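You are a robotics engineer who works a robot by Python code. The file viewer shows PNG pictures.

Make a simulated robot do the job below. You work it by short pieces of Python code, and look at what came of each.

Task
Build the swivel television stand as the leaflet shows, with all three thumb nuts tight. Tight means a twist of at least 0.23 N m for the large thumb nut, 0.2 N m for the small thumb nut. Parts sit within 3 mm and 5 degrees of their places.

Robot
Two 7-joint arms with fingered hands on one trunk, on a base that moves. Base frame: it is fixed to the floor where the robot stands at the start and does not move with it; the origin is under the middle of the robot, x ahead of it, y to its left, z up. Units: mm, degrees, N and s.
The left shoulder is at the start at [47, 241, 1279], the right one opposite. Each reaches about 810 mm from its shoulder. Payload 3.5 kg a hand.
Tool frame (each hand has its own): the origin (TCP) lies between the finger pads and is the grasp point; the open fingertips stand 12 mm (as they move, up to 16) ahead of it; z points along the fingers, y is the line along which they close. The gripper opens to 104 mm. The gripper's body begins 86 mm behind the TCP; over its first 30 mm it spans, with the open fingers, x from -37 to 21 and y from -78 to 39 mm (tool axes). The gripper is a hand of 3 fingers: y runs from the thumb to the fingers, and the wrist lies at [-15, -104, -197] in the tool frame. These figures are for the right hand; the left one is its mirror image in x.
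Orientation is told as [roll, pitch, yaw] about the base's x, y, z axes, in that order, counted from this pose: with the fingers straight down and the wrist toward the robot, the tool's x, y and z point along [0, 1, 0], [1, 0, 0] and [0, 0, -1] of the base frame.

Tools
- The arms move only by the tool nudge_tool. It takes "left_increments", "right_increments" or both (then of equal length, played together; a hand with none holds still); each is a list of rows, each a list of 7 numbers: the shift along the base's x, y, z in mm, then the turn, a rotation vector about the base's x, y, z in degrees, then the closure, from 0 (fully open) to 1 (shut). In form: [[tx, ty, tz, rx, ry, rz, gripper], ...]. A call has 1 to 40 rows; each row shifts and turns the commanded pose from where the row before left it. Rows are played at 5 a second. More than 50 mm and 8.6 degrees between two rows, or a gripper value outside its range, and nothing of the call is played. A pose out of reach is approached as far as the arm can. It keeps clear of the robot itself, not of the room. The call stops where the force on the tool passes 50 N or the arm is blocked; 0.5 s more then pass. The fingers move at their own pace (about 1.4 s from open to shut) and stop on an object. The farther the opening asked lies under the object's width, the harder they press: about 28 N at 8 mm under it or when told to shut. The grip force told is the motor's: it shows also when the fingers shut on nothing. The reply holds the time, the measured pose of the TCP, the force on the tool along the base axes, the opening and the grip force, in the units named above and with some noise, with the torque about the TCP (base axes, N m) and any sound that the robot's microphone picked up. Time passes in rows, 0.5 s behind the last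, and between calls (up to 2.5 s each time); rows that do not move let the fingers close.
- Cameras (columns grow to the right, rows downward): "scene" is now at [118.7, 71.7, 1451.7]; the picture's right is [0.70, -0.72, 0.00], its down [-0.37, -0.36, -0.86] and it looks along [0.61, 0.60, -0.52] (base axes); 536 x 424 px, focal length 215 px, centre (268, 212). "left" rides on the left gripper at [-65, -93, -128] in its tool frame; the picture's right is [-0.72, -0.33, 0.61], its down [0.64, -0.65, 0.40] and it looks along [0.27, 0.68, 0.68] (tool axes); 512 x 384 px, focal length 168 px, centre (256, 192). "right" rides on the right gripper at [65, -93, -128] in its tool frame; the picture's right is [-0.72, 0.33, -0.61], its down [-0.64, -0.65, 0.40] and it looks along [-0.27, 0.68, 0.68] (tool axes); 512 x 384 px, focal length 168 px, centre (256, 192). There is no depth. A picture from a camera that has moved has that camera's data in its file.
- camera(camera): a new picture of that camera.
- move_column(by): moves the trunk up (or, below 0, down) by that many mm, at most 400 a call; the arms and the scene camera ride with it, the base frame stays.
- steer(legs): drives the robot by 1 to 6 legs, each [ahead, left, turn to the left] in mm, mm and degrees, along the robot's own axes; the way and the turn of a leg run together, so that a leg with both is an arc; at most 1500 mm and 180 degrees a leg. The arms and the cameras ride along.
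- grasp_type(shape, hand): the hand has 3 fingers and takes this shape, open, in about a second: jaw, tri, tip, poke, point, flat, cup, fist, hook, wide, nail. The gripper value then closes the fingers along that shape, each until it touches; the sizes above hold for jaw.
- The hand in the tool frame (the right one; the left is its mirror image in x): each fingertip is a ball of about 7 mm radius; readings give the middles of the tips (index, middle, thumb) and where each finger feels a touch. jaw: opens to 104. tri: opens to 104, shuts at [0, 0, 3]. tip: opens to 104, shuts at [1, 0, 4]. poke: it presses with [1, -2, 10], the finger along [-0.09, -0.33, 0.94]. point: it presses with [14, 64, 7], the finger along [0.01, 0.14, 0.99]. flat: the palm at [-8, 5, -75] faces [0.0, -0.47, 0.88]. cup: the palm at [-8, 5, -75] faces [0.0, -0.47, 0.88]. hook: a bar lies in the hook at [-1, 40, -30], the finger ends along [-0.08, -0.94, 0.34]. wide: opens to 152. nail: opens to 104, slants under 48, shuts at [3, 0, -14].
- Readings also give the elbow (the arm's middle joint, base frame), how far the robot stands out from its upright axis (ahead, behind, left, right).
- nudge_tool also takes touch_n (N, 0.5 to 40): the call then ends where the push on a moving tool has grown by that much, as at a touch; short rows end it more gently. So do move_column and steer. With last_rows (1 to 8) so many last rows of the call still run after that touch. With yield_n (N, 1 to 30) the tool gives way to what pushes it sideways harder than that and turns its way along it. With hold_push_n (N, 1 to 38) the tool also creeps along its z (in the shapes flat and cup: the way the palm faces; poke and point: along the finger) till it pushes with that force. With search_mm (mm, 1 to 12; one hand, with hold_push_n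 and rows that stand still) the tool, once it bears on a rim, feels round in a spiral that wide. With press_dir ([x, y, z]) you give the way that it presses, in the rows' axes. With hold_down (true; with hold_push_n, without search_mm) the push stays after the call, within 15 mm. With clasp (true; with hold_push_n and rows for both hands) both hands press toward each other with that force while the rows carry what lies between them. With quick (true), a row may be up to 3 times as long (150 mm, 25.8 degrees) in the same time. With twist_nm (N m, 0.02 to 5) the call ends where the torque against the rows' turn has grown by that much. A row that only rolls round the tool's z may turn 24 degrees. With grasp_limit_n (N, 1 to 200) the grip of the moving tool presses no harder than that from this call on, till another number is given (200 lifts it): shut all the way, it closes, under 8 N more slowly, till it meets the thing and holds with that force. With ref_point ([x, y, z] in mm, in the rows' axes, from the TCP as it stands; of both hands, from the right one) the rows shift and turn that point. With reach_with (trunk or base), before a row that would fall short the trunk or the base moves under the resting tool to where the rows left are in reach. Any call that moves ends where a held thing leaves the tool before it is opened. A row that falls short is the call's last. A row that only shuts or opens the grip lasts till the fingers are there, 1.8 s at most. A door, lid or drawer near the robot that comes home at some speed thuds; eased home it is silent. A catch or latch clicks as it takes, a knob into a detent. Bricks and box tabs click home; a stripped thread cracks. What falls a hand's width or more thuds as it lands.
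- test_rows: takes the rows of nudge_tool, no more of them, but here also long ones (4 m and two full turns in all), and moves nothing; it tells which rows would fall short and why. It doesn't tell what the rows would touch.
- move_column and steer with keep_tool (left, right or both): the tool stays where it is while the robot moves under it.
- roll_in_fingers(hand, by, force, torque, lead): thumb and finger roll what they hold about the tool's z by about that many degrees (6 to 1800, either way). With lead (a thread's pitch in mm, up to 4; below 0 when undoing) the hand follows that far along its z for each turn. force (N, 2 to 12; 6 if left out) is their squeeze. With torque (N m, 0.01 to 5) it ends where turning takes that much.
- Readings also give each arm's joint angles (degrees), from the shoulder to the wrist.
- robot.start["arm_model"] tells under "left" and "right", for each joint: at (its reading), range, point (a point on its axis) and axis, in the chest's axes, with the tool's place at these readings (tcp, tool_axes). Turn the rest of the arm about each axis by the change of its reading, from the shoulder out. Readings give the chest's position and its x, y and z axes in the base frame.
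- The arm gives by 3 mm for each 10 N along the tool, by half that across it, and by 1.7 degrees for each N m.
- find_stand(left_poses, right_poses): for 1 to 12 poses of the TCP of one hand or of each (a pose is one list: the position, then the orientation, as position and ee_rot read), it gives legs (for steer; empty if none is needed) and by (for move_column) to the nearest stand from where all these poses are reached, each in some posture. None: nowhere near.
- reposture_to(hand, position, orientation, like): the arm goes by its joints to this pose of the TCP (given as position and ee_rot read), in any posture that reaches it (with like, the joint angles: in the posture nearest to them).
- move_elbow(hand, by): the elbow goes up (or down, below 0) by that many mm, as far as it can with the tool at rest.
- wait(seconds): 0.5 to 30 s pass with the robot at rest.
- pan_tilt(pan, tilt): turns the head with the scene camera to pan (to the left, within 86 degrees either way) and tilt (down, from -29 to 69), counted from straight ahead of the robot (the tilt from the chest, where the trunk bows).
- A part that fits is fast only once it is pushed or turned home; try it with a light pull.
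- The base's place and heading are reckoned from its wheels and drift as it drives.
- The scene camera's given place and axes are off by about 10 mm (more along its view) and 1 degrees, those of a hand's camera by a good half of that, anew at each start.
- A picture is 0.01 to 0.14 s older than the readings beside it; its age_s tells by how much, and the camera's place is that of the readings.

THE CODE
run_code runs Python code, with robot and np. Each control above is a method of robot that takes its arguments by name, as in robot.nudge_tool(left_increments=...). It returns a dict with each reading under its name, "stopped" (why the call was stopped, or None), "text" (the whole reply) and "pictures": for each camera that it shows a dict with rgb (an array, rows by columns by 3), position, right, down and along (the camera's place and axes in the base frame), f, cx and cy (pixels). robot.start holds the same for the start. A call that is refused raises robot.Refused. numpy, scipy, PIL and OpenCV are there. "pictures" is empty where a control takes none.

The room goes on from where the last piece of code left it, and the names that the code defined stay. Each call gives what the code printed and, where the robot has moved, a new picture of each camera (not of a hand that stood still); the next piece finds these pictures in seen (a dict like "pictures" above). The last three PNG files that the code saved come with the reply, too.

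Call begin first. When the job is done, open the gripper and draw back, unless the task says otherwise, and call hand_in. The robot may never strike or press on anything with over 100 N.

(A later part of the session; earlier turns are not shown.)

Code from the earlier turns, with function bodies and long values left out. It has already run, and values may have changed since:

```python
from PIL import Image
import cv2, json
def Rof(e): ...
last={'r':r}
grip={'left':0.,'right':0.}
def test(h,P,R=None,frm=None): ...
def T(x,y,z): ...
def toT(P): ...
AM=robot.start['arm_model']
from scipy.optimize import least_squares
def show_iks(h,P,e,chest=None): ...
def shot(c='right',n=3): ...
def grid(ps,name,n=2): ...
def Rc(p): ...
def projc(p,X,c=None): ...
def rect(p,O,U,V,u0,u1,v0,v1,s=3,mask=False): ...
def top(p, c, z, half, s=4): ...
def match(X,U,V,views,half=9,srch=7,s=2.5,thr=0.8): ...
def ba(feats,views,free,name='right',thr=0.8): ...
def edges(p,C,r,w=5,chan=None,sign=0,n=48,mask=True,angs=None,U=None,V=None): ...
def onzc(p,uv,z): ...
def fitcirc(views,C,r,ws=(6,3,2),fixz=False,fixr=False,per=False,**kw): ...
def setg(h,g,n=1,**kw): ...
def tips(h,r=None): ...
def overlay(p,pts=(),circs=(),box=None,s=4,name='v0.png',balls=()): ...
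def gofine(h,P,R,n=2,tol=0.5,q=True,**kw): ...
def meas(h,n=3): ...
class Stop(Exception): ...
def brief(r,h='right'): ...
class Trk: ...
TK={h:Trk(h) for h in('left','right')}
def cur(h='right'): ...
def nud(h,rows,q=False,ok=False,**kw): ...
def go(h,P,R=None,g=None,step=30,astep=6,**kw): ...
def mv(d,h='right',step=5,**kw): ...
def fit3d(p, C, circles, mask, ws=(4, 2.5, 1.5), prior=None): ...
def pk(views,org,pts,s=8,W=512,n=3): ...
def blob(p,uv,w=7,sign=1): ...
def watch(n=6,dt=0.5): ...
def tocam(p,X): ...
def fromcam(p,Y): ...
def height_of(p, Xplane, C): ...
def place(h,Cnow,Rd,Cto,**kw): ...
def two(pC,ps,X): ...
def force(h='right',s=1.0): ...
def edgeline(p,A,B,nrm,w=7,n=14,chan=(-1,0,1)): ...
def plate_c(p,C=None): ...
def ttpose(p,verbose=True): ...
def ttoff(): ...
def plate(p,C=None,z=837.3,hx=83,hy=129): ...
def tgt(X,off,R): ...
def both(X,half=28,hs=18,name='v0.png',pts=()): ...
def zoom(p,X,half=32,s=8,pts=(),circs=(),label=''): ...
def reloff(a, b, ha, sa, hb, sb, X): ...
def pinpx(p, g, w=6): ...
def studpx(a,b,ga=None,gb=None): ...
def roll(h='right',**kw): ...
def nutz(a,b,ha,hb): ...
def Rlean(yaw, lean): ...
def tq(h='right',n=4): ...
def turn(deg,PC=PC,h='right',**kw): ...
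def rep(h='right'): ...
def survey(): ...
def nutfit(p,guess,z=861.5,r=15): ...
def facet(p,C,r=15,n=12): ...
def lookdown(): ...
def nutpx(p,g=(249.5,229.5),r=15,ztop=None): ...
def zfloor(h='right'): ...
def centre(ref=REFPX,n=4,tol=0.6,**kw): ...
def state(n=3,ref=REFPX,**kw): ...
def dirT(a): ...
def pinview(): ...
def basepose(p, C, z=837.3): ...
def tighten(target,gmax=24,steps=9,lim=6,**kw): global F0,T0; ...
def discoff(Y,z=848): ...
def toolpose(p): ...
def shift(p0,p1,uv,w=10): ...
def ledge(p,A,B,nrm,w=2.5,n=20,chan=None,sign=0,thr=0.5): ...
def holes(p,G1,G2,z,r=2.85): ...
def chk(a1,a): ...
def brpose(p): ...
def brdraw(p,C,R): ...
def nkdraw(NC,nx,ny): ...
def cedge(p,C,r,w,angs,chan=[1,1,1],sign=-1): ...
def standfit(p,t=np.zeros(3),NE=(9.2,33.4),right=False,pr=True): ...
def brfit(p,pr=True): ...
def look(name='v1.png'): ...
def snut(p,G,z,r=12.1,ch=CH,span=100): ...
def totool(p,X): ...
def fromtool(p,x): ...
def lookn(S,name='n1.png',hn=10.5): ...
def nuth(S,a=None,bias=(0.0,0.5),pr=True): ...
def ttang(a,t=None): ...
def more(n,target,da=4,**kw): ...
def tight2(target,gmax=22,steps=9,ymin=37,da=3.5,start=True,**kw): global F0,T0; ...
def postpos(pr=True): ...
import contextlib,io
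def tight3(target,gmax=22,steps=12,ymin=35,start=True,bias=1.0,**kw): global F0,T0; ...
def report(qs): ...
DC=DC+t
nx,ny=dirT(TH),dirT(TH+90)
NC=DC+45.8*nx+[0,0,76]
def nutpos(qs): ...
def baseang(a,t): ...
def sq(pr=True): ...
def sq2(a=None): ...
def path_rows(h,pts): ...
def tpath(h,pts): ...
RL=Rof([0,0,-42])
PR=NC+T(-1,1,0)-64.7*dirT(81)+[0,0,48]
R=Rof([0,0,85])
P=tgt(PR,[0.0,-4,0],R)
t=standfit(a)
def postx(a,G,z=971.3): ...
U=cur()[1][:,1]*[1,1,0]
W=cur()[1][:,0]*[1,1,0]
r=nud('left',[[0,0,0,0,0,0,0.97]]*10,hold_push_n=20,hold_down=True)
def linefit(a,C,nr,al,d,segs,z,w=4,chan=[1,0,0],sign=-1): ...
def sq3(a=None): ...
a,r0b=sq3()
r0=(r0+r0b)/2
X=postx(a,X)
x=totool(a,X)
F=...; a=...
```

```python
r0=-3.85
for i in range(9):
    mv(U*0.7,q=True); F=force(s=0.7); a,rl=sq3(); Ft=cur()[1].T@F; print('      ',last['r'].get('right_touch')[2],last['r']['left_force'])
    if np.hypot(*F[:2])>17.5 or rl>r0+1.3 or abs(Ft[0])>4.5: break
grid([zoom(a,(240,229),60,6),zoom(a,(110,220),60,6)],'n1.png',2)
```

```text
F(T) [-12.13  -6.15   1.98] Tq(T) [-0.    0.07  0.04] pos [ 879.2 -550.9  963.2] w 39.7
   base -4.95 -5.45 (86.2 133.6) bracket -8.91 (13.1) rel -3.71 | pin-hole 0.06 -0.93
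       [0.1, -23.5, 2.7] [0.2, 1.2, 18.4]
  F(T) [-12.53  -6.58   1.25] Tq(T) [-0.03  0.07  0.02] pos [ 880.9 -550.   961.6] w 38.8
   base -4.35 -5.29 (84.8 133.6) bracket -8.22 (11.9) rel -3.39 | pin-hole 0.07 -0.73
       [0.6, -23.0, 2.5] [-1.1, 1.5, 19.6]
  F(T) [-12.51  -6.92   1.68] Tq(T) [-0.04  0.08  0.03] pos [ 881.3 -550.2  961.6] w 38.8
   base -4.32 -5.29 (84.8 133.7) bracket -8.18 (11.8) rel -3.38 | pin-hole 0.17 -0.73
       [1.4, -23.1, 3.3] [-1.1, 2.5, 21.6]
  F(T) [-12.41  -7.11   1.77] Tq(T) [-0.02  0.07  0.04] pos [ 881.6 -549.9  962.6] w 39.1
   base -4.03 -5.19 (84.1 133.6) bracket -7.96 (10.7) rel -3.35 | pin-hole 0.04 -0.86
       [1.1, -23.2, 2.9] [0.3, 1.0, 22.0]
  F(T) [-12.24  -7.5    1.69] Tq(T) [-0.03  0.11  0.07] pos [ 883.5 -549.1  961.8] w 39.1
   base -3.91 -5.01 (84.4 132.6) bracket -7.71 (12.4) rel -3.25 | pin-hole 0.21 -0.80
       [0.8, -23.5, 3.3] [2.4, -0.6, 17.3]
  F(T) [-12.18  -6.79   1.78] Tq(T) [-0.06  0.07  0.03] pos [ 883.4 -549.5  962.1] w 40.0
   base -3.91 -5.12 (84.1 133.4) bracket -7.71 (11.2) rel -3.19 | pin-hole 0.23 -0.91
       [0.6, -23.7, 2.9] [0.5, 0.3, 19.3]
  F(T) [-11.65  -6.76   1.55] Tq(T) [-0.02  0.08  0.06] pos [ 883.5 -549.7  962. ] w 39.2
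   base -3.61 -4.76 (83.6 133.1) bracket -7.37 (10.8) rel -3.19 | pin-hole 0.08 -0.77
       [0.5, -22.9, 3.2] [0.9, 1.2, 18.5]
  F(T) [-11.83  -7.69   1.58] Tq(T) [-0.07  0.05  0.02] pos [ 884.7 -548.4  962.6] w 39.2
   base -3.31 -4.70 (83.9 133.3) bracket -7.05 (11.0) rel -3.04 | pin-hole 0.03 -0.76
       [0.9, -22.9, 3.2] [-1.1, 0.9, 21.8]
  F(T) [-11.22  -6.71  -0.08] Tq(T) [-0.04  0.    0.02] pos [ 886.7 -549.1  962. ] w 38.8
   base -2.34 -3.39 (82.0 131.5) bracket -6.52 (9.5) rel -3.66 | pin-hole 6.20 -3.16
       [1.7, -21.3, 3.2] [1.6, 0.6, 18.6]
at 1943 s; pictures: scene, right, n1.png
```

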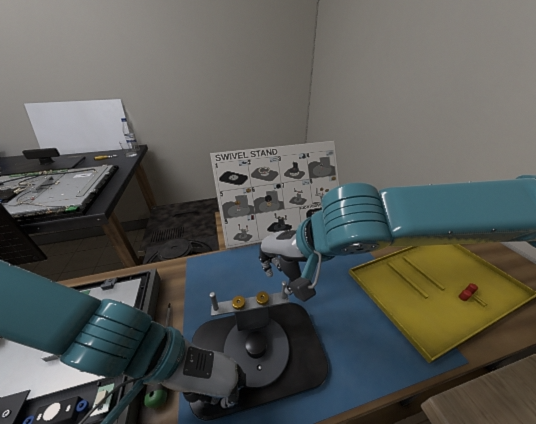

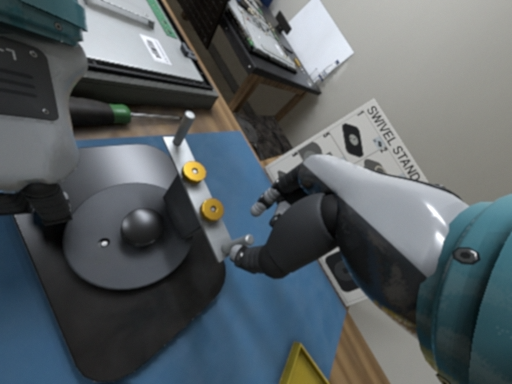

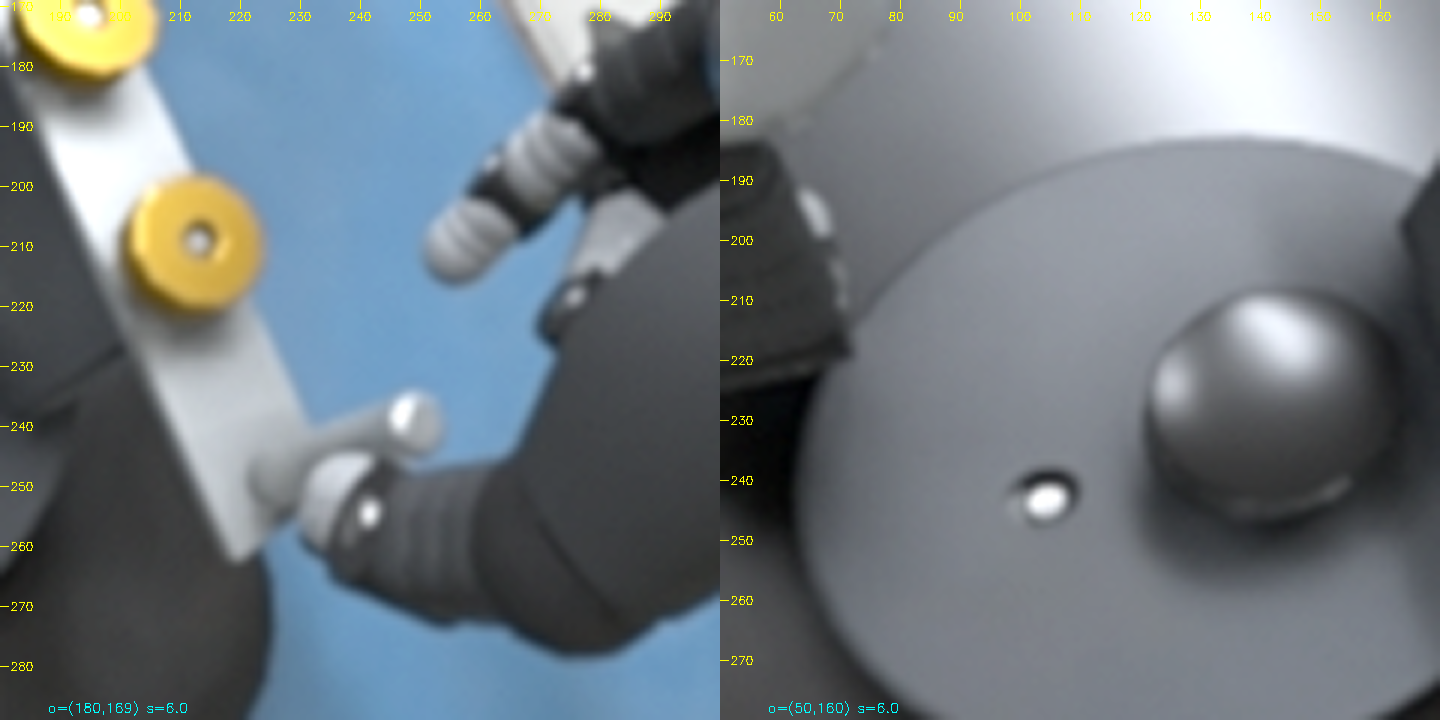

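```python
ST=dict(C=DC+T(3,2,0),hb=-2.6,hk=-6.4)
def sq4(a=None,pr=True):
    a=a or shot(n=5)
    for it,w in enumerate((6,3,3)):
        C=ST['C']; bx,by=dirT(ST['hb']),dirT(ST['hb']+90); px_,py_=dirT(ST['hk']),dirT(ST['hk']+90)
        h1,d1=linefit(a,C,-bx,by,85,[(-90,10)],837.3,w=w,chan=[-0.3,0,1],sign=1)
        h2,d2=linefit(a,C,-by,bx,130,[(-48,45)],837.3,w=w,chan=[-0.3,0,1],sign=1)
        h3,d3=linefit(a,C+45.8*bx,-px_,py_,13,[(-72,-38),(-8,8),(38,52)],928.3,w=max(w,4))
        ST['C']=C-bx*(d1-85)-by*(d2-130); hb1=ST['hb']+h1; hb2=ST['hb']+h2; ST['hb']=(hb1+hb2)/2; ST['hk']+=h3
    G=onzc(a,blob(a,projc(a,ST['C']-36.4*bx),8,-1),848)[0]; G=onzc(a,blob(a,projc(a,G),5,-1),848)[0]
    with contextlib.redirect_stdout(io.StringIO()): H,_=fitcirc([a],G+0.5*by,5.0,ws=(2,1.5),fixz=True,fixr=True,chan=[1,1,1],sign=1,mask=False,angs=np.r_[60:300:6])
    rel=ST['hk']-ST['hb']
    if pr: print('   base %.2f %.2f'%(hb1,hb2),toT(ST['C'])[:2].round(1),'bracket %.2f rel %.2f | pin-hole %.2f %.2f'%(ST['hk'],rel,(G-H)@bx,(G-H)@by))
    return a,rel
mv(-U*0.6,q=True); F=force(s=1); sq4(); sq4()
for i in range(4):
    F=force(s=20); a,rl=sq4()
print(last['r'].get('right_touch')[2],last['r']['left_force'])
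```

```text
F(T) [-9.63 -6.56  0.05] Tq(T) [-0.07  0.05  0.05] pos [ 887.  -547.7  962. ] w 39.0
   base -2.14 -2.97 [ 830.8 -492. ] bracket -5.86 rel -3.31 | pin-hole 0.19 -0.85
   base -2.13 -3.01 [ 830.7 -492. ] bracket -5.87 rel -3.30 | pin-hole 0.18 -0.83
  F(T) [-6.85 -5.12 -0.05] Tq(T) [-0.06  0.02  0.06] pos [ 887.7 -549.   962.8] w 39.8
   base -2.06 -2.93 [ 830.9 -491.9] bracket -5.88 rel -3.38 | pin-hole 0.08 -0.87
  F(T) [-5.74 -4.54 -0.11] Tq(T) [0.   0.04 0.02] pos [ 887.6 -549.1  962.9] w 39.8
   base -2.02 -2.78 [ 831.  -491.7] bracket -5.83 rel -3.43 | pin-hole 0.04 -0.86
  F(T) [-5.37 -4.21 -0.14] Tq(T) [-0.   -0.01  0.08] pos [ 887.7 -549.   962.9] w 39.7
   base -2.01 -2.78 [ 831.1 -491.7] bracket -5.80 rel -3.41 | pin-hole 0.12 -0.87
  F(T) [-5.2  -4.16 -0.13] Tq(T) [ 0.02 -0.03  0.03] pos [ 887.9 -548.8  962.9] w 39.8
   base -1.96 -2.90 [ 831.2 -491.6] bracket -5.73 rel -3.30 | pin-hole 0.17 -0.85
[1.5, -22.4, 3.6] [0.6, 1.2, 20.2]
at 2024 s; pictures: scene
```

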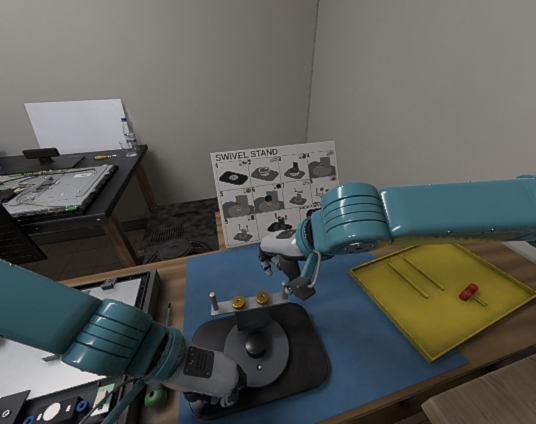

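```python
mv(-U*2.5,q=True,step=1); F=force(s=0.6)
r=nud('left',[[0,0,0,0,0,0,0.97]]*10,hold_push_n=33,hold_down=True); print(r.get('left_touch'),r['left_fingertips'])
a,r0=sq4(); X=postx(a,fromtool(a,[1,-17,-7])); x=totool(a,X); print(x)
mv(W*np.clip(x[0]-1.0,-1.5,1.5),q=True); F=force(s=0.6); hb0=ST['hb']
for i in range(16):
    mv(U*(1.2 if np.hypot(*F[:2])<10 else 0.7),q=True); F=force(s=0.6); a,rl=sq4(); Ft=cur()[1].T@F; print('      ',Ft.round(1),last['r'].get('right_touch')[2],last['r']['left_force'])
    if np.hypot(*F[:2])>21 or rl>r0+1.3 or abs(Ft[0])>5 or ST['hb']>hb0+1.2: break
grid([zoom(a,(240,229),60,6),zoom(a,(110,220),60,6)],'n1.png',2)
```

```text
F(T) [-3.11 -4.02 -0.37] Tq(T) [-0.01 -0.01  0.04] pos [ 886.8 -548.5  962.7] w 38.5
t 2028.3 stop: None | T [ 772.  -409.1  848.3] rot [0.2, -0.1, -42.2] F [-0.2, 1.1, 34.5] Tq [-0.02, 0.25, -0.02] w 2.7 gf 0.0
   extra {'left_mean force': [-0.41, 0.55, 32.19], 'left_still pressing with': 33, 'left_touch': [[-10.5, 10.4, 12.3], None, [-4.3, -14.5, 12.1]]}
[[-10.5, 10.4, 12.3], None, [-4.3, -14.5, 12.1]] [[-6.2, 7.9, 4.7], [11.4, 8.6, 4.2], [0.1, -9.3, 3.4]]
   base -2.03 -2.85 [ 832.1 -490.6] bracket -5.80 rel -3.36 | pin-hole 0.02 -0.86
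[ -0.04 -14.34  -5.66]
  F(T) [-1.63 -1.89 -0.73] Tq(T) [0.   0.   0.04] pos [ 885.7 -548.4  963.3] w 39.4
  F(T) [-2.11 -2.28 -0.52] Tq(T) [ 0.02 -0.06  0.04] pos [ 888.  -548.1  963.8] w 40.7
   base -2.07 -2.82 [ 833.8 -491.6] bracket -5.83 rel -3.39 | pin-hole 0.03 -0.74
       [-1.2 -2.9  0.5] [1.9, -22.1, 1.9] [-0.7, -0.8, 32.6]
  F(T) [-3.05 -1.67 -0.29] Tq(T) [-0.01  0.    0.03] pos [ 888.7 -547.5  965.4] w 39.9
   base -1.98 -2.62 [ 831.8 -492.6] bracket -5.70 rel -3.40 | pin-hole 0.04 -0.91
       [-0.2 -3.5  0.3] [1.6, -22.9, 2.9] [-1.7, 2.6, 32.2]
  F(T) [-4.74 -2.95  0.72] Tq(T) [-0.01  0.01  0.01] pos [ 889.1 -547.5  964.2] w 41.0
   base -1.99 -2.66 [ 832.3 -490.2] bracket -5.72 rel -3.39 | pin-hole 0.07 -0.72
       [-0.6 -5.5 -0.7] [1.3, -24.5, 2.6] [-3.3, 2.1, 33.5]
  F(T) [-6.4  -3.98  1.12] Tq(T) [-0.04  0.03  0.04] pos [ 888.8 -547.9  964.4] w 39.1
   base -1.97 -3.12 [ 832.3 -490.2] bracket -5.70 rel -3.15 | pin-hole 0.25 -0.96
       [-0.9 -7.5 -1.1] [0.7, -23.3, 2.5] [-3.9, 1.8, 32.6]
  F(T) [-7.23 -4.73  0.86] Tq(T) [-0.    0.02  0.04] pos [ 889.4 -547.9  964.1] w 40.4
   base -1.99 -2.77 [ 832.4 -490.9] bracket -5.70 rel -3.32 | pin-hole 0.09 -0.73
       [-1.2 -8.6 -0.9] [1.2, -24.6, 3.3] [-0.2, 1.0, 32.3]
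  F(T) [-8.96 -6.13  1.57] Tq(T) [-0.04  0.    0.08] pos [ 889.7 -547.5  964. ] w 40.1
   base -1.99 -2.86 [ 832.3 -491. ] bracket -5.68 rel -3.25 | pin-hole 0.06 -0.66
       [ -1.7 -10.7  -1.6] [1.3, -24.4, 3.0] [-0.7, 1.0, 33.2]
  F(T) [-10.6   -7.11   1.04] Tq(T) [-0.02  0.03  0.06] pos [ 890.7 -547.   963.8] w 40.1
   base -2.06 -2.83 [ 832.8 -492. ] bracket -5.72 rel -3.27 | pin-hole 0.17 -0.78
       [ -1.9 -12.6  -1. ] [0.2, -24.1, 3.8] [-0.2, 1.2, 32.3]
  F(T) [-11.35  -6.96   1.05] Tq(T) [-0.06  0.04  0.05] pos [ 890.4 -547.   963.6] w 39.8
   base -2.08 -3.09 [ 832.8 -492. ] bracket -5.69 rel -3.11 | pin-hole 0.03 -0.70
       [ -1.4 -13.2  -1. ] [0.7, -23.9, 2.6] [-2.9, 3.4, 31.4]
  F(T) [-12.93  -8.6    0.89] Tq(T) [-0.02  0.06  0.04] pos [ 889.6 -547.3  963.3] w 39.4
   base -1.90 -2.82 [ 831.8 -491.5] bracket -5.47 rel -3.11 | pin-hole 0.10 -0.70
       [ -2.2 -15.4  -0.9] [1.3, -23.8, 2.7] [-1.4, 3.1, 32.4]
  F(T) [-13.64  -8.85   1.39] Tq(T) [-0.08  0.07  0.09] pos [ 890.2 -547.2  963.4] w 39.5
   base -1.96 -2.95 [ 831.5 -490.4] bracket -5.59 rel -3.13 | pin-hole 0.13 -0.73
       [ -2.1 -16.1  -1.4] [1.9, -25.1, 3.4] [-1.9, 5.1, 32.6]
  F(T) [-11.35  -8.52  -0.23] Tq(T) [-0.02  0.02  0.07] pos [ 892.9 -545.   963.4] w 38.0
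   base -0.05 -1.33 [ 834.9 -489.9] bracket -3.56 rel -2.87 | pin-hole 0.08 -0.65
       [ -2.8 -13.9   0.3] [2.0, -21.4, 2.7] [-0.6, 1.9, 30.3]
at 2043 s; pictures: scene, right, n1.png
```

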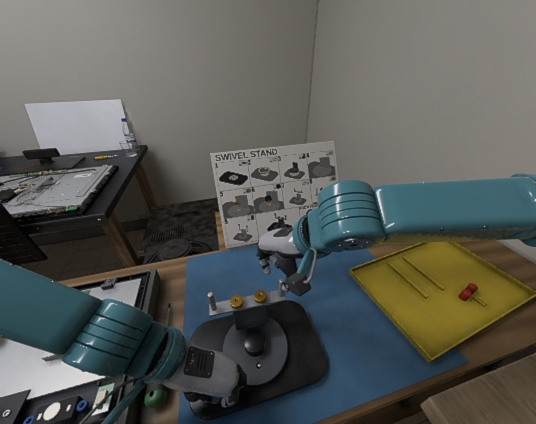

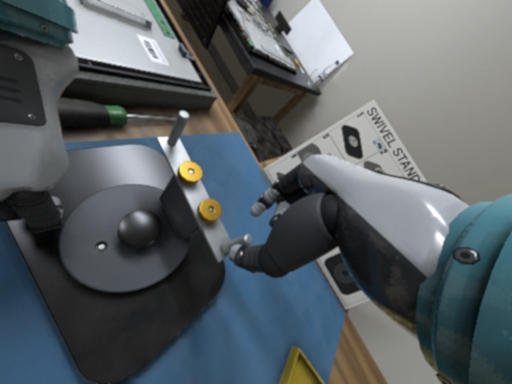

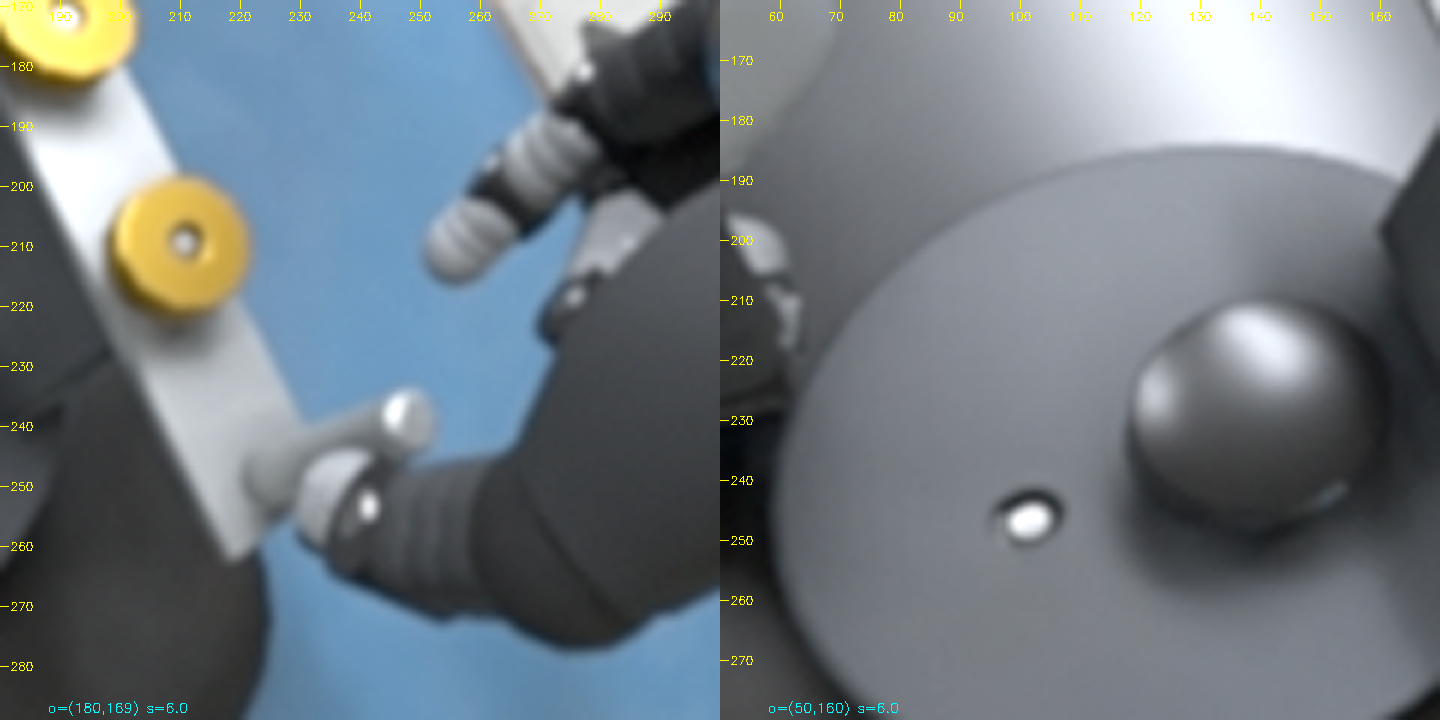

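```python
mv(-U*10,q=True,step=1.5); F=force(s=0.6)
a,rl=sq4(); sq4()
r=robot.wait(seconds=0.5); last['r']=r; TK['left'].reset(r)
r=mv([0,0,30],h='left',step=4,ok=True); force('left',0.5)
a,rl=sq4(); t=standfit(a,T(6,2,0)); t=standfit(a,t); print(toT(DC+t))
BCN=DC+t*[1,1,0]; bx,by=dirT(ST['hb']),dirT(ST['hb']+90)
HP=BCN-62*bx-64*by; print(toT(HP))
print(tpath('left',[(np.r_[(BCN-66*bx+60*by)[:2],880],RL),(np.r_[HP[:2],880],RL),(np.r_[HP[:2],848],RL)]))
```

```text
F(T) [-0.57 -0.63  0.01] Tq(T) [0.   0.   0.03] pos [ 886.7 -546.4  963.6] w 39.1
   base 0.04 -1.33 [ 833.8 -490.2] bracket -3.57 rel -2.92 | pin-hole -0.08 -0.76
   base 0.04 -1.16 [ 833.8 -490.3] bracket -3.55 rel -2.99 | pin-hole 0.01 -0.79
  tracker off by [ -2.    2.1 -14.4]
t 2047.6 stop: None | T [ 772.6 -405.8  864.6] rot [0.1, 0.1, -41.7] F [0.7, -0.3, -0.5] Tq [0.03, -0.05, 0.04] w 4.2 gf 0.1
  F(T) [ 0.06  0.04 -0.25] Tq(T) [-0.01  0.02 -0.03] pos [ 772.5 -405.6  864.2] w 4.2
   base -0.02 -1.66 [ 834.9 -490.6] bracket -3.63 rel -2.79 | pin-hole 0.15 -0.71
stand shift [ 7.2   3.86 -3.97] front 8.78 left 32.06 54 20 10
stand shift [ 7.2   3.86 -3.99] front 8.77 left 32.19 54 20 10
[ 835.42 -484.92  844.01]
[ 772.48 -548.    848.  ]
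(5, 'left hand would fall short: row 3, 4, 5 (row 3: joint 1, 2 at its end (1 is at the shoulder); short by 42.0 mm and 0.0 degrees; another posture of the arm reaches the last pose; with reach_with the robot looks for a place from which the rows are in reach)')
at 2048 s; pictures: scene, right, left
```

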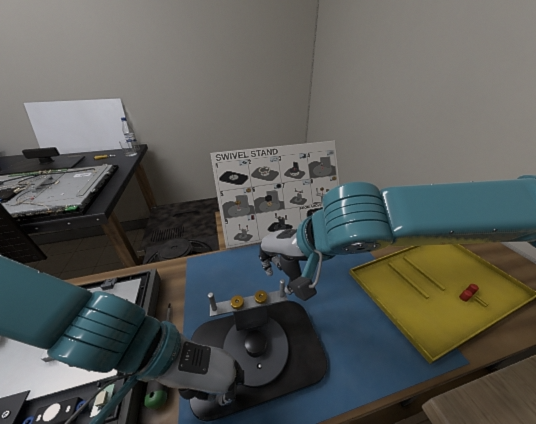

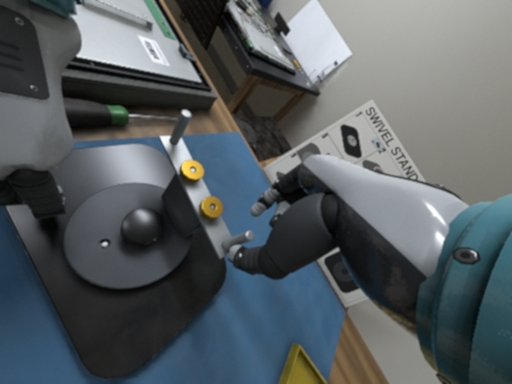

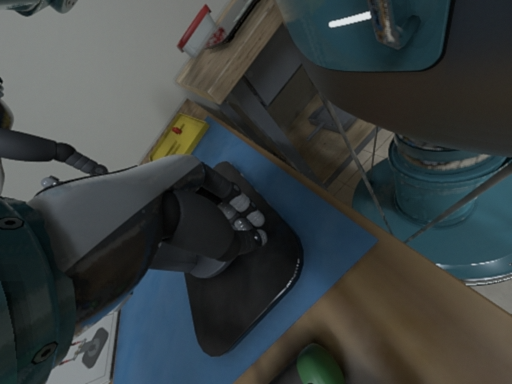

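```python
r=robot.wait(seconds=0.5); last['r']=r; TK['left'].reset(r); print(r['left_joint angles'],toT(r['left_elbow']))
for yw in (-25,-10,5,20,35):
    R=Rof([0,0,yw])
    print(yw,tpath('left',[(T(772,-420,882),RL),(T(770,-480,882),Rof([0,0,(yw-42)/2])),(np.r_[HP[:2],882],R),(np.r_[HP[:2],848],R)]))
```

```text
[-58.7, 139.0, 39.9, 138.9, 55.5, -19.1, 24.5] [ 859.89  -85.97 1228.3 ]
-25 (6, 'left hand would fall short: row 3, 4, 5, 6 (row 3: joint 1, 2 at its end (1 is at the shoulder); short by 11.0 mm and 1.0 degrees; another posture of the arm reaches the last pose; with reach_with the robot looks for a place from which the rows are in reach)')
-10 (8, 'left hand would fall short: row 4, 5, 6, 7, 8 (row 4: joint 1, 2 at its end (1 is at the shoulder); short by 13.0 mm and 3.0 degrees; another posture of the arm reaches the last pose; with reach_with the robot looks for a place from which the rows are in reach)')
5 (8, 'left hand would fall short: row 4, 5, 6, 7, 8 (row 4: joint 1, 2 at its end (1 is at the shoulder); short by 15.0 mm and 6.0 degrees; another posture of the arm reaches the last pose; with reach_with the robot looks for a place from which the rows are in reach)')
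20 (10, 'left hand would fall short: row 4, 5, 6, 7, 8, 9, 10 (row 4: joint 1, 2, 4 at its end (1 is at the shoulder); short by 4.0 mm and 1.0 degrees; another posture of the arm reaches the last pose; with reach_with the robot looks for a place from which the rows are in reach)')
35 (12, 'left hand would fall short: row 5, 6, 7, 8, 9, 10, 11, 12 (row 5: joint 1, 2, 4 at its end (1 is at the shoulder); short by 10.0 mm and 6.0 degrees; another posture of the arm reaches the last pose; with reach_with the robot looks for a place from which the rows are in reach)')
at 2049 s; pictures: scene
```

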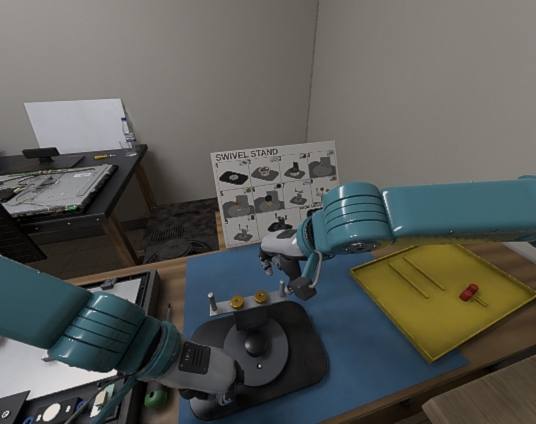

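```python
print([ (j['range']) for j in robot.start['arm_model']['left']['joints']] if 'joints' in robot.start['arm_model']['left'] else robot.start['arm_model']['left'].keys())
print(r['chest position'],toT(np.array(r['chest position'])),r['trunk travel left (down, up)'])
for yw in (-20,10,35):
    show_iks('left',np.r_[HP[:2],850],[0,0,yw])
show_iks('left',T(900,-330,1000),[0,0,10])
```

```text
dict_keys(['at', 'range', 'point', 'axis', 'slides', 'tcp', 'tool_axes'])
[627.9, 225.1, 1163.6] [ 508.89 -431.23 1163.6 ] [-258.0, 496.0]
-- [ 772.48 -548.    850.  ] [0, 0, -20]
    [  86.   23. -102.  125. -138.   57. -130.] elbow [ 885. -191. 1086.] margin 19
    [ 46.  18. -64. 125.  36. -83.  17.] elbow [ 790. -188.  932.] margin 19
    [  20.   -3.  -40.  125.   19. -100.  -14.] elbow [ 659. -256.  870.] margin 15
-- [ 772.48 -548.    850.  ] [0, 0, 10]
    [  94.   12. -111.  128. -146.   76.  -85.] elbow [ 889. -251. 1123.] margin 16
    [  33.    7.  -61.  128.    6. -101.   34.] elbow [ 725. -228.  889.] margin 14
    [  7. -14. -43. 128. -15. -98.  -2.] elbow [ 575. -293.  871.] margin 9
    [ -1. -22. -39. 128. 159.  94. 167.] elbow [ 531. -322.  888.] margin 1
-- [ 772.48 -548.    850.  ] [0, 0, 35]
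    [  89.    4. -107.  125. -142.   98.  -65.] elbow [ 875. -292. 1097.] margin 17
    [   7.  -15.  -52.  125.  -35. -100.   22.] elbow [ 569. -303.  875.] margin 8
    [  30.   -1.  -65.  125.  -13. -113.   50.] elbow [ 697. -264.  883.] margin 2
-- [ 900. -330. 1000.] [0, 0, 10]
    [ 100.   72.  -81.  139. -104.   65. -143.] elbow [ 783.   31. 1165.] margin 5
    [  65.   64.  -42.  139. -107.   80. -148.] elbow [ 791.   14. 1094.] margin 5
    [ -11.  135.   16.  139. -102.   22. -129.] elbow [ 746.  -30. 1354.] margin 5
    [-20. 122.  30. 139.  79. -37.  45.] elbow [ 760.    7. 1297.] margin 5
    [ 61.  62. -37. 139.  72. -83.  31.] elbow [ 792.    9. 1081.] margin 5
    [-41. 111.  55. 139.  78. -51.  41.] elbow [ 772.   28. 1232.] margin 5
at 2049 s; pictures: none, as the robot has not moved
```

```python
for yw in (-30,-36,-42):
  for yy in (-487,-475):
    R=Rof([0,0,yw])
    print(yw,yy,tpath('left',[(T(772,-420,882),R),(T(769,yy,882),R),(T(769,yy,846),R)]))
```

```text
-30 -487 (5, 'left hand would fall short: row 4, 5 (row 4: joint 1, 2 at its end (1 is at the shoulder); short by 20.0 mm and 0.0 degrees; another posture of the arm reaches the last pose; with reach_with the robot looks for a place from which the rows are in reach)')
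-30 -475 (5, 'left hand would fall short: row 4, 5 (row 4: joint 1, 2 at its end (1 is at the shoulder); short by 8.0 mm and 0.0 degrees; another posture of the arm reaches the last pose; with reach_with the robot looks for a place from which the rows are in reach)')
-36 -487 (4, 'left hand would fall short: row 3, 4 (row 3: joint 1, 2 at its end (1 is at the shoulder); short by 18.0 mm and 0.0 degrees; another posture of the arm reaches the last pose; with reach_with the robot looks for a place from which the rows are in reach)')
-36 -475 (4, 'left hand would fall short: row 3, 4 (row 3: joint 1, 2 at its end (1 is at the shoulder); short by 7.0 mm and 0.0 degrees; another posture of the arm reaches the last pose; with reach_with the robot looks for a place from which the rows are in reach)')
-42 -487 (4, 'left hand would fall short: row 3, 4 (row 3: joint 1, 2 at its end (1 is at the shoulder); short by 18.0 mm and 0.0 degrees; another posture of the arm reaches the last pose; with reach_with the robot looks for a place from which the rows are in reach)')
-42 -475 (4, 'left hand would fall short: row 3, 4 (row 3: joint 1, 2 at its end (1 is at the shoulder); short by 6.0 mm and 0.0 degrees; another posture of the arm reaches the last pose; with reach_with the robot looks for a place from which the rows are in reach)')
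at 2049 s; pictures: scene
```

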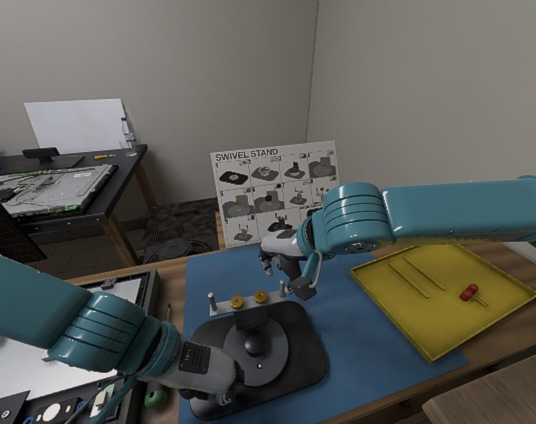

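```python
RL2=Rof([0,0,-32])
r=go('left',T(771,-420,890),RL2,step=8,astep=3,touch_n=4)
r=robot.grasp_type(shape='wide',hand='left'); last['r']=r; grip['left']=0.0; print(r['left_fingertips'],r['left_grip_width'],r['stopped']); TK['left'].reset(r)
for yy in (-466,-460,-454):
    print(yy,tpath('left',[(T(770,yy,880),RL2),(T(770,yy,826),RL2)])[1][:150])
l=shot('left',2); a=shot()
Image.fromarray(cv2.resize(a['rgb'],None,fx=2,fy=2,interpolation=cv2.INTER_CUBIC)).save('v0.png')
```

```text
t 2050.2 stop: None | T [ 771.5 -418.9  890.5] rot [0.1, -0.2, -31.9] F [0.9, -0.1, -0.4] Tq [0.0, 0.0, -0.02] w 4.2 gf 0.1
[[-6.3, 78.7, -10.5], [10.9, 78.2, -8.7], [0.2, -81.6, -11.7]] 144.5 None
-466 left hand would fall short: row 3, 4 (row 3: joint 1, 2 at its end (1 is at the shoulder); short by 27.0 mm and 0.0 degrees; another posture of the ar
-460 left hand would fall short: row 2, 3 (row 2: joint 1, 2 at its end (1 is at the shoulder); short by 16.0 mm and 0.0 degrees; another posture of the ar
-454 left hand would fall short: row 2, 3 (row 2: joint 1, 2 at its end (1 is at the shoulder); short by 8.0 mm and 0.0 degrees; another posture of the arm
at 2051 s; pictures: scene, left, v0.png
```

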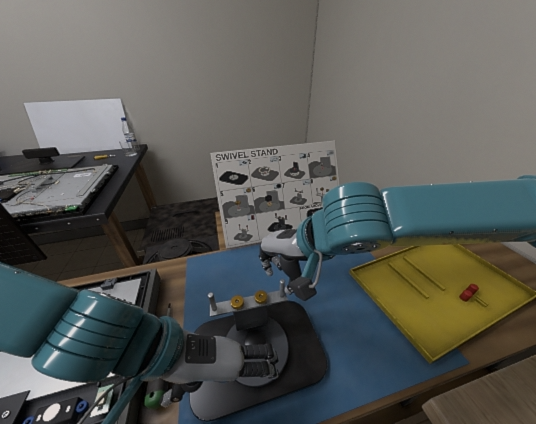

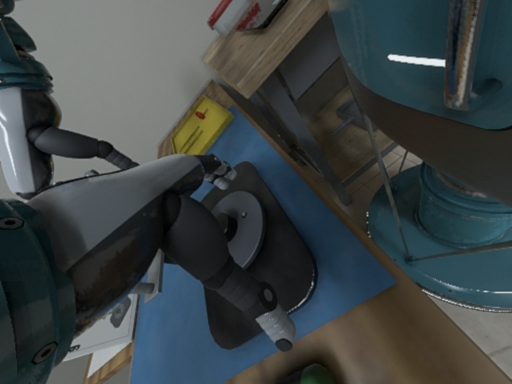

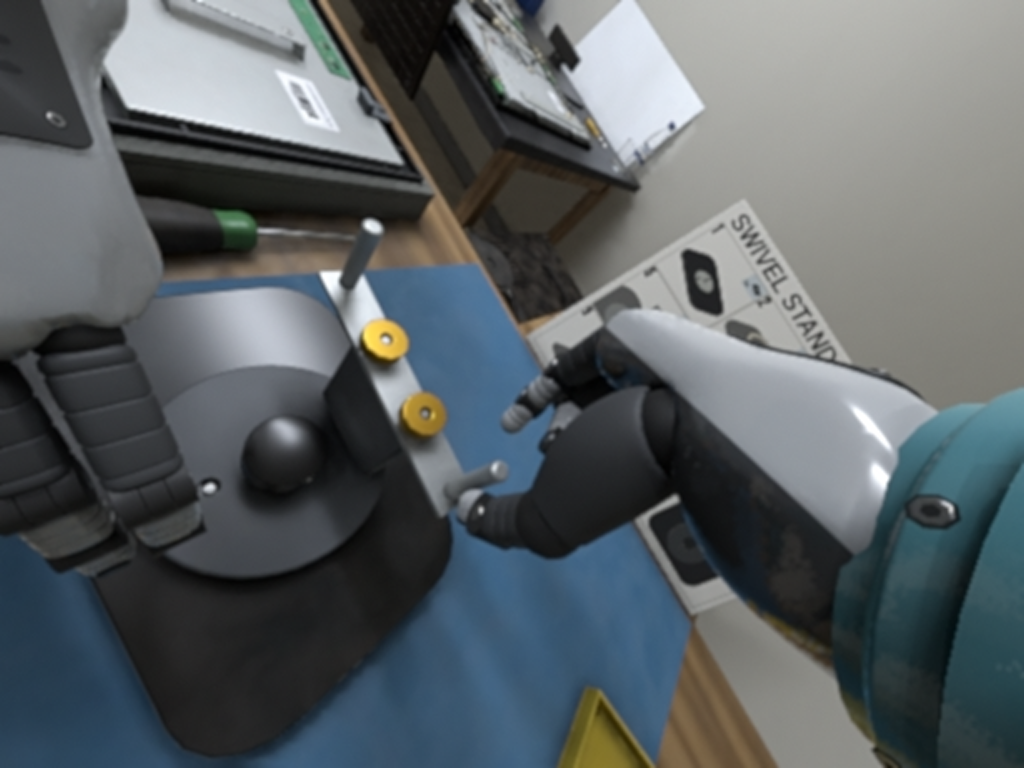

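```python
print(test('right',cur()[0]+[0,0,45],cur()[1],cur())[:60])
r=mv([0,0,45],step=6,touch_n=3,q=True)
r=robot.move_column(by=-30,keep_tool='both',touch_n=10); last['r']=r; print(r['stopped'],toT(np.array(r['chest position'])),np.round(r['chest axes'],2),toT(r['left_position']),toT(r['right_position']),toT(r['left_elbow']),r['left_joint angles'])
r=robot.wait(seconds=0.5); last['r']=r; TK['left'].reset(r); TK['right'].reset(r)
RL2=Rof([0,0,-34])
for yy in (-475,-468,-460):
    print(yy,tpath('left',[(T(772,yy,880),RL2),(T(772,yy,828),RL2)])[1][:150])
```

```text
every row is in reach
right fingertips at the last pose, as 
  tracker off by [ 2.14  5.35 -1.23]
None [ 510.22 -431.73 1157.9 ] [[ 0.7   0.69 -0.17]
 [-0.7   0.71  0.  ]
 [ 0.12  0.12  0.99]] [ 771.96 -419.07  890.8 ] [ 888.38 -548.72 1009.5 ] [ 859.05  -80.11 1215.2 ] [-60.3, 135.7, 50.3, 143.8, 52.7, -30.7, 38.6]
-475 left hand would fall short: row 2, 3, 4 (row 2: joint 1, 2 at its end (1 is at the shoulder); short by 3.0 mm and 0.0 degrees; another posture of the 
-468 left hand would fall short: row 3, 4 (row 3: joint 1, 2 at its end (1 is at the shoulder); short by 18.0 mm and 0.0 degrees; another posture of the ar
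-460 left hand would fall short: row 2, 3 (row 2: joint 1, 2 at its end (1 is at the shoulder); short by 5.0 mm and 0.0 degrees; another posture of the arm
at 2055 s; pictures: scene, right, left
```

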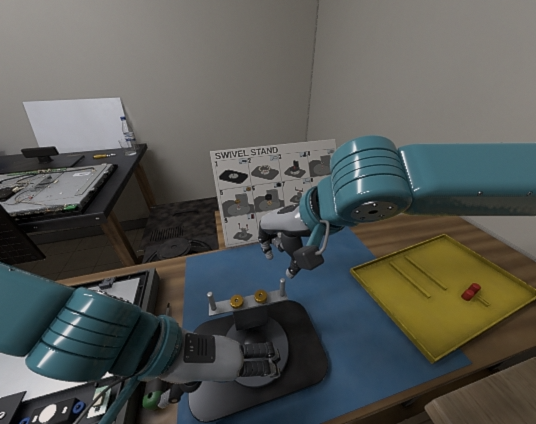

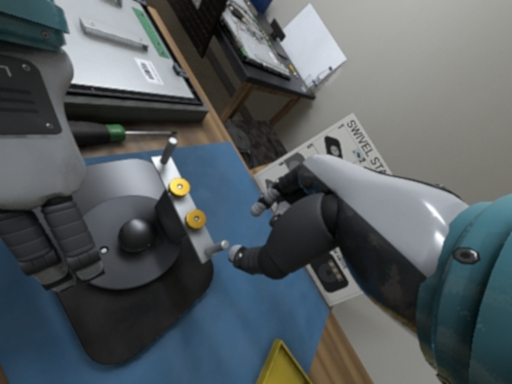

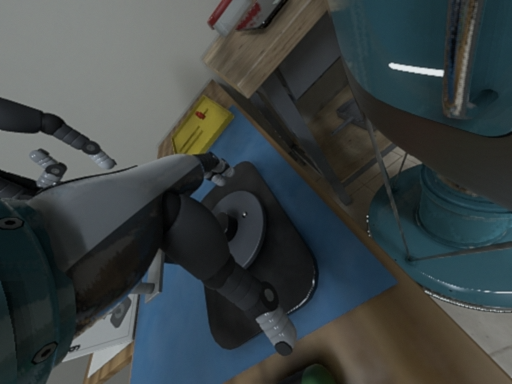

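```python
RL2=Rof([0,0,-36])
print(tpath('left',[(T(776,-460,880),RL2),(T(776,-460,833),RL2)])[1][:150])
r=go('left',T(776,-460,885),RL2,step=8,astep=3,touch_n=4)
r=go('left',T(776,-460,852),RL2,step=5,astep=3,touch_n=3); print(r['left_joint angles'],[toT(x).round(1) for x in tips('left')])
l=shot('left',3); b=shot('scene',3); a=shot()
grid([zoom(l,(250,250),110,540/220),zoom(b,(240,375),45,6),zoom(a,(90,260),60,4.5)],'v1.png',3)
```

```text
left hand would fall short: row 3 (row 3: joint 1, 2 at its end (1 is at the shoulder); short by 23.0 mm and 0.0 degrees; another posture of the arm r
t 2057.0 stop: None | T [ 774.5 -459.9  885.2] rot [-0.1, 0.0, -35.9] F [1.0, 0.3, 0.2] Tq [0.0, -0.01, 0.01] w 151.8 gf 0.1
t 2059.0 stop: None | T [ 776.2 -458.2  853.2] rot [-0.1, 0.0, -35.9] F [0.8, 0.2, 0.5] Tq [0.0, 0.03, -0.01] w 151.8 gf 0.0
[-67.1, 146.3, 50.9, 134.8, 47.2, -27.6, 41.7] [array([ 761.7, -539.2,  867.7]), array([ 778.6, -542.7,  866.2]), array([ 784.9, -374.2,  868.9])]
at 2059 s; pictures: scene, left, v1.png
```

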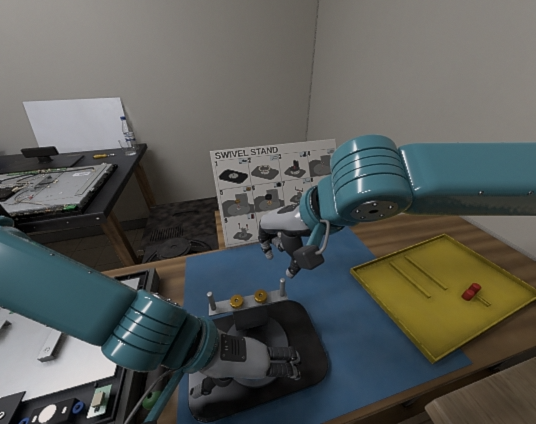

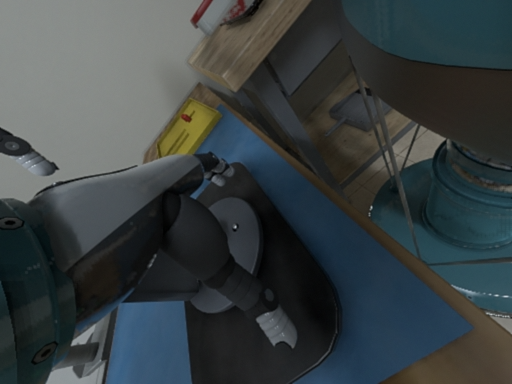

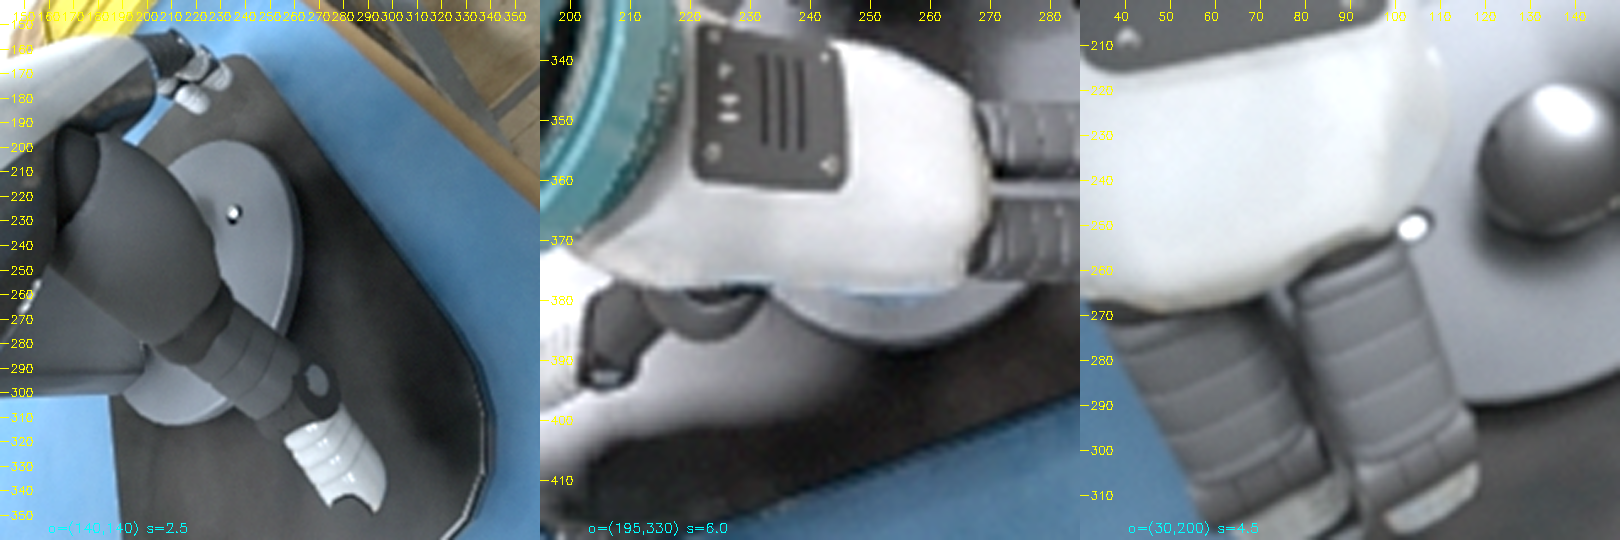

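```python
print(AM['left']['range'], last['r']['chest position'])
r=robot.move_column(by=-40,keep_tool='both',touch_n=10); last['r']=r; print(r['stopped'],toT(np.array(r['chest position'])),np.round(r['chest axes'],2),toT(r['left_position']),toT(r['right_position']),toT(r['left_elbow']),r['left_joint angles'],r['trunk travel left (down, up)'])
print(r['text'][:300])
r=robot.wait(seconds=0.5); last['r']=r; TK['left'].reset(r); TK['right'].reset(r)
print(tpath('left',[(T(776,-458,826),RL2)])[1][:150])
```

```text
[[-66.0, 170.0], [-23.0, 147.0], [-147.0, 147.0], [2.0, 144.0], [-164.0, 164.0], [-115.0, 115.0], [-172.0, 172.0]] [631.2, 226.6, 1157.3]
None [ 511.79 -433.25 1157.3 ] [[ 0.7   0.69 -0.17]
 [-0.7   0.71  0.  ]
 [ 0.12  0.12  0.99]] [ 776.19 -458.19  853.3 ] [ 888.58 -547.46 1007.3 ] [ 883.93 -130.41 1193.3 ] [-67.1, 146.3, 50.9, 134.8, 47.3, -27.6, 41.7] [-251.0, 503.0]
time_s: 2059.5
left_position: [784.9, 443.1, 853.3]
left_ee_rot: [-0.1, 0.0, -35.9]
left_force: [0.8, 0.2, 0.2]
left_wrist_torque: [0.02, 0.04, 0.03]
left_grip_width: 151.8
left_grip_force: 0.2
left_shape: wide
left_fingertips: [[-6.1, 82.1, -14.5], [11.1, 83.8, -13.0], [0.0, -84.4, -15.7]]
left_joi
left hand would fall short: row 1 (row 1: joint 1, 2 at its end (1 is at the shoulder); short by 25.0 mm and 0.0 degrees; another posture of the arm r
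at 2060 s; pictures: scene
```

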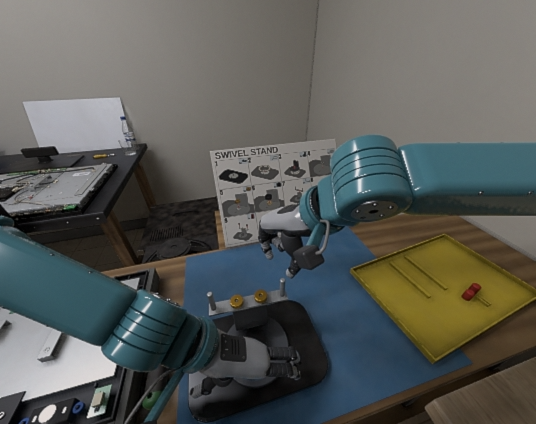

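```python
r=go('left',T(776,-440,905),RL2,step=8,touch_n=4)
r=mv([0,0,30],step=8,touch_n=4,q=True)
r=robot.move_column(by=-35,touch_n=5); last['r']=r
print('\n'.join(l for l in r['text'].split('\n') if not l.startswith(('left_','right_'))))
print(toT(np.array(r['chest position'])),toT(r['left_position']),r['left_ee_rot'],toT(r['right_position']),r['right_ee_rot'],toT(r['left_elbow']),r['left_joint angles'])
r=robot.wait(seconds=0.5); last['r']=r; TK['left'].reset(r); TK['right'].reset(r)
print(tpath('left',[(T(776,-458,870),RL2),(T(776,-458,826),RL2)])[1][:150])
```

```text
t 2062.6 stop: None | T [ 777.5 -439.7  905.6] rot [-0.1, 0.0, -35.9] F [1.1, -0.3, 0.0] Tq [-0.01, 0.02, -0.01] w 151.8 gf 0.0
time_s: 2067.6
trunk travel left (down, up): [-216.0, 538.0]
robot x, y, heading: [589.9, 185.3, 44.5]
stands out: [502.0, 240.0, 466.0, 417.0]
chest position: [639.3, 234.4, 1120.4]
chest axes: [[0.6967, 0.6872, -0.2057], [-0.7022, 0.7119, -0.0001], [0.1464, 0.1445, 0.9786]]
head pan, tilt: [0.1, 35.1]
[ 522.65 -436.45 1120.4 ] [ 777.17 -439.5   870.2 ] [-0.2, 0.2, -36.3] [ 889.13 -548.41 1004.1 ] [0.3, 0.0, 85.4] [ 872.32 -127.3  1237.  ] [-46.5, 146.3, 43.4, 142.8, 52.1, -20.8, 46.6]
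every row is in reach
at 2068 s; pictures: scene, right, left
```

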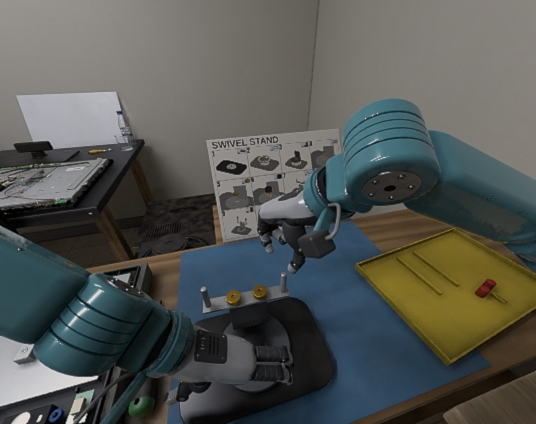

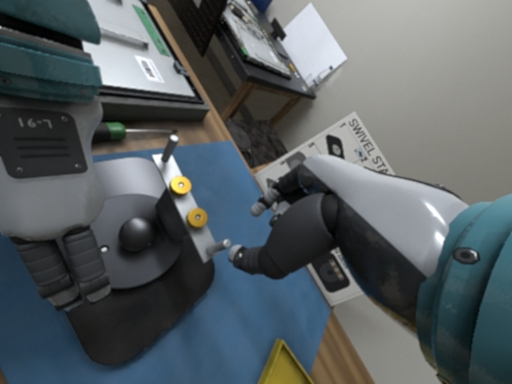

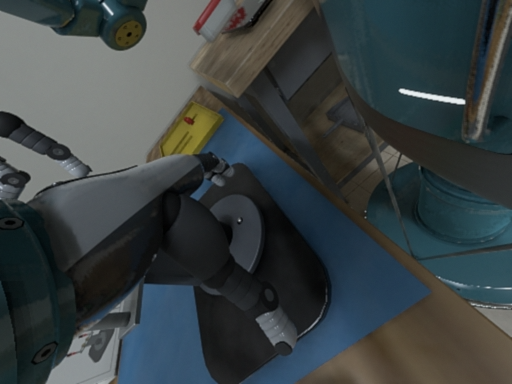

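```python
r=last['r']; print('right elbow',toT(r['right_elbow']),r['right_joint angles'])
r=go('left',T(776,-460,868),RL2,step=6,touch_n=3,q=True)
r=go('left',T(776,-460,845),RL2,step=5,touch_n=3); print(r['left_joint angles'],[toT(x).round(1) for x in tips('left')], toT(r['right_elbow']))
r=mv([0,0,-18],h='left',step=2,touch_n=3,ok=True); print(r.get('left_touch'),r['left_joint angles'],[toT(x).round(1) for x in tips('left')])
TK['left'].reset(r); force('left',0.6)
l=shot('left',3); b=shot('scene',3); a=shot()
grid([zoom(l,(250,250),110,540/220),zoom(b,(240,375),45,6),zoom(a,(90,260),60,4.5)],'v1.png',3)
```

```text
right elbow [ 721.95 -851.05 1091.5 ] [93.9, 26.0, -64.3, 120.3, 66.5, -88.4, 47.6]
t 2070.9 stop: None | T [ 777.4 -459.8  844.4] rot [0.3, 0.1, -35.7] F [-0.3, -0.4, 0.5] Tq [0.02, -0.01, 0.01] w 151.8 gf 0.0
[-60.0, 146.8, 51.4, 138.6, 49.1, -28.7, 44.9] [array([ 763.1, -540.9,  858.7]), array([ 780. , -544.3,  857.3]), array([ 785.7, -375.9,  860.2])] [ 725.13 -854.17 1091.7 ]
t 2073.6 stop: stopped in row 9 (left hand): the force on the tool changed by as much as was asked; the commanded pose now lies on the row's line, as far along as the tool got | T [ 777.6 -460.   829.7] rot [0.3, 0.0, -35.7] F [0.7, -0.6, 0.5] Tq [-0.05, -0.07, -0.01] w 152.0 gf 0.0
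   extra {'left_touch': [None, [7.0, 88.5, -7.4], None]}
[None, [7.0, 88.5, -7.4], None] [-63.8, 146.8, 51.4, 137.5, 45.2, -29.5, 45.7] [array([ 763.3, -541.1,  844.2]), array([ 780.5, -544.1,  843.5]), array([ 785.9, -376. ,  845.4])]
  F(T) [0.11 0.12 0.82] Tq(T) [-0.05 -0.02  0.02] pos [ 777.7 -460.1  830. ] w 152.0
at 2074 s; pictures: scene, left, v1.png
```

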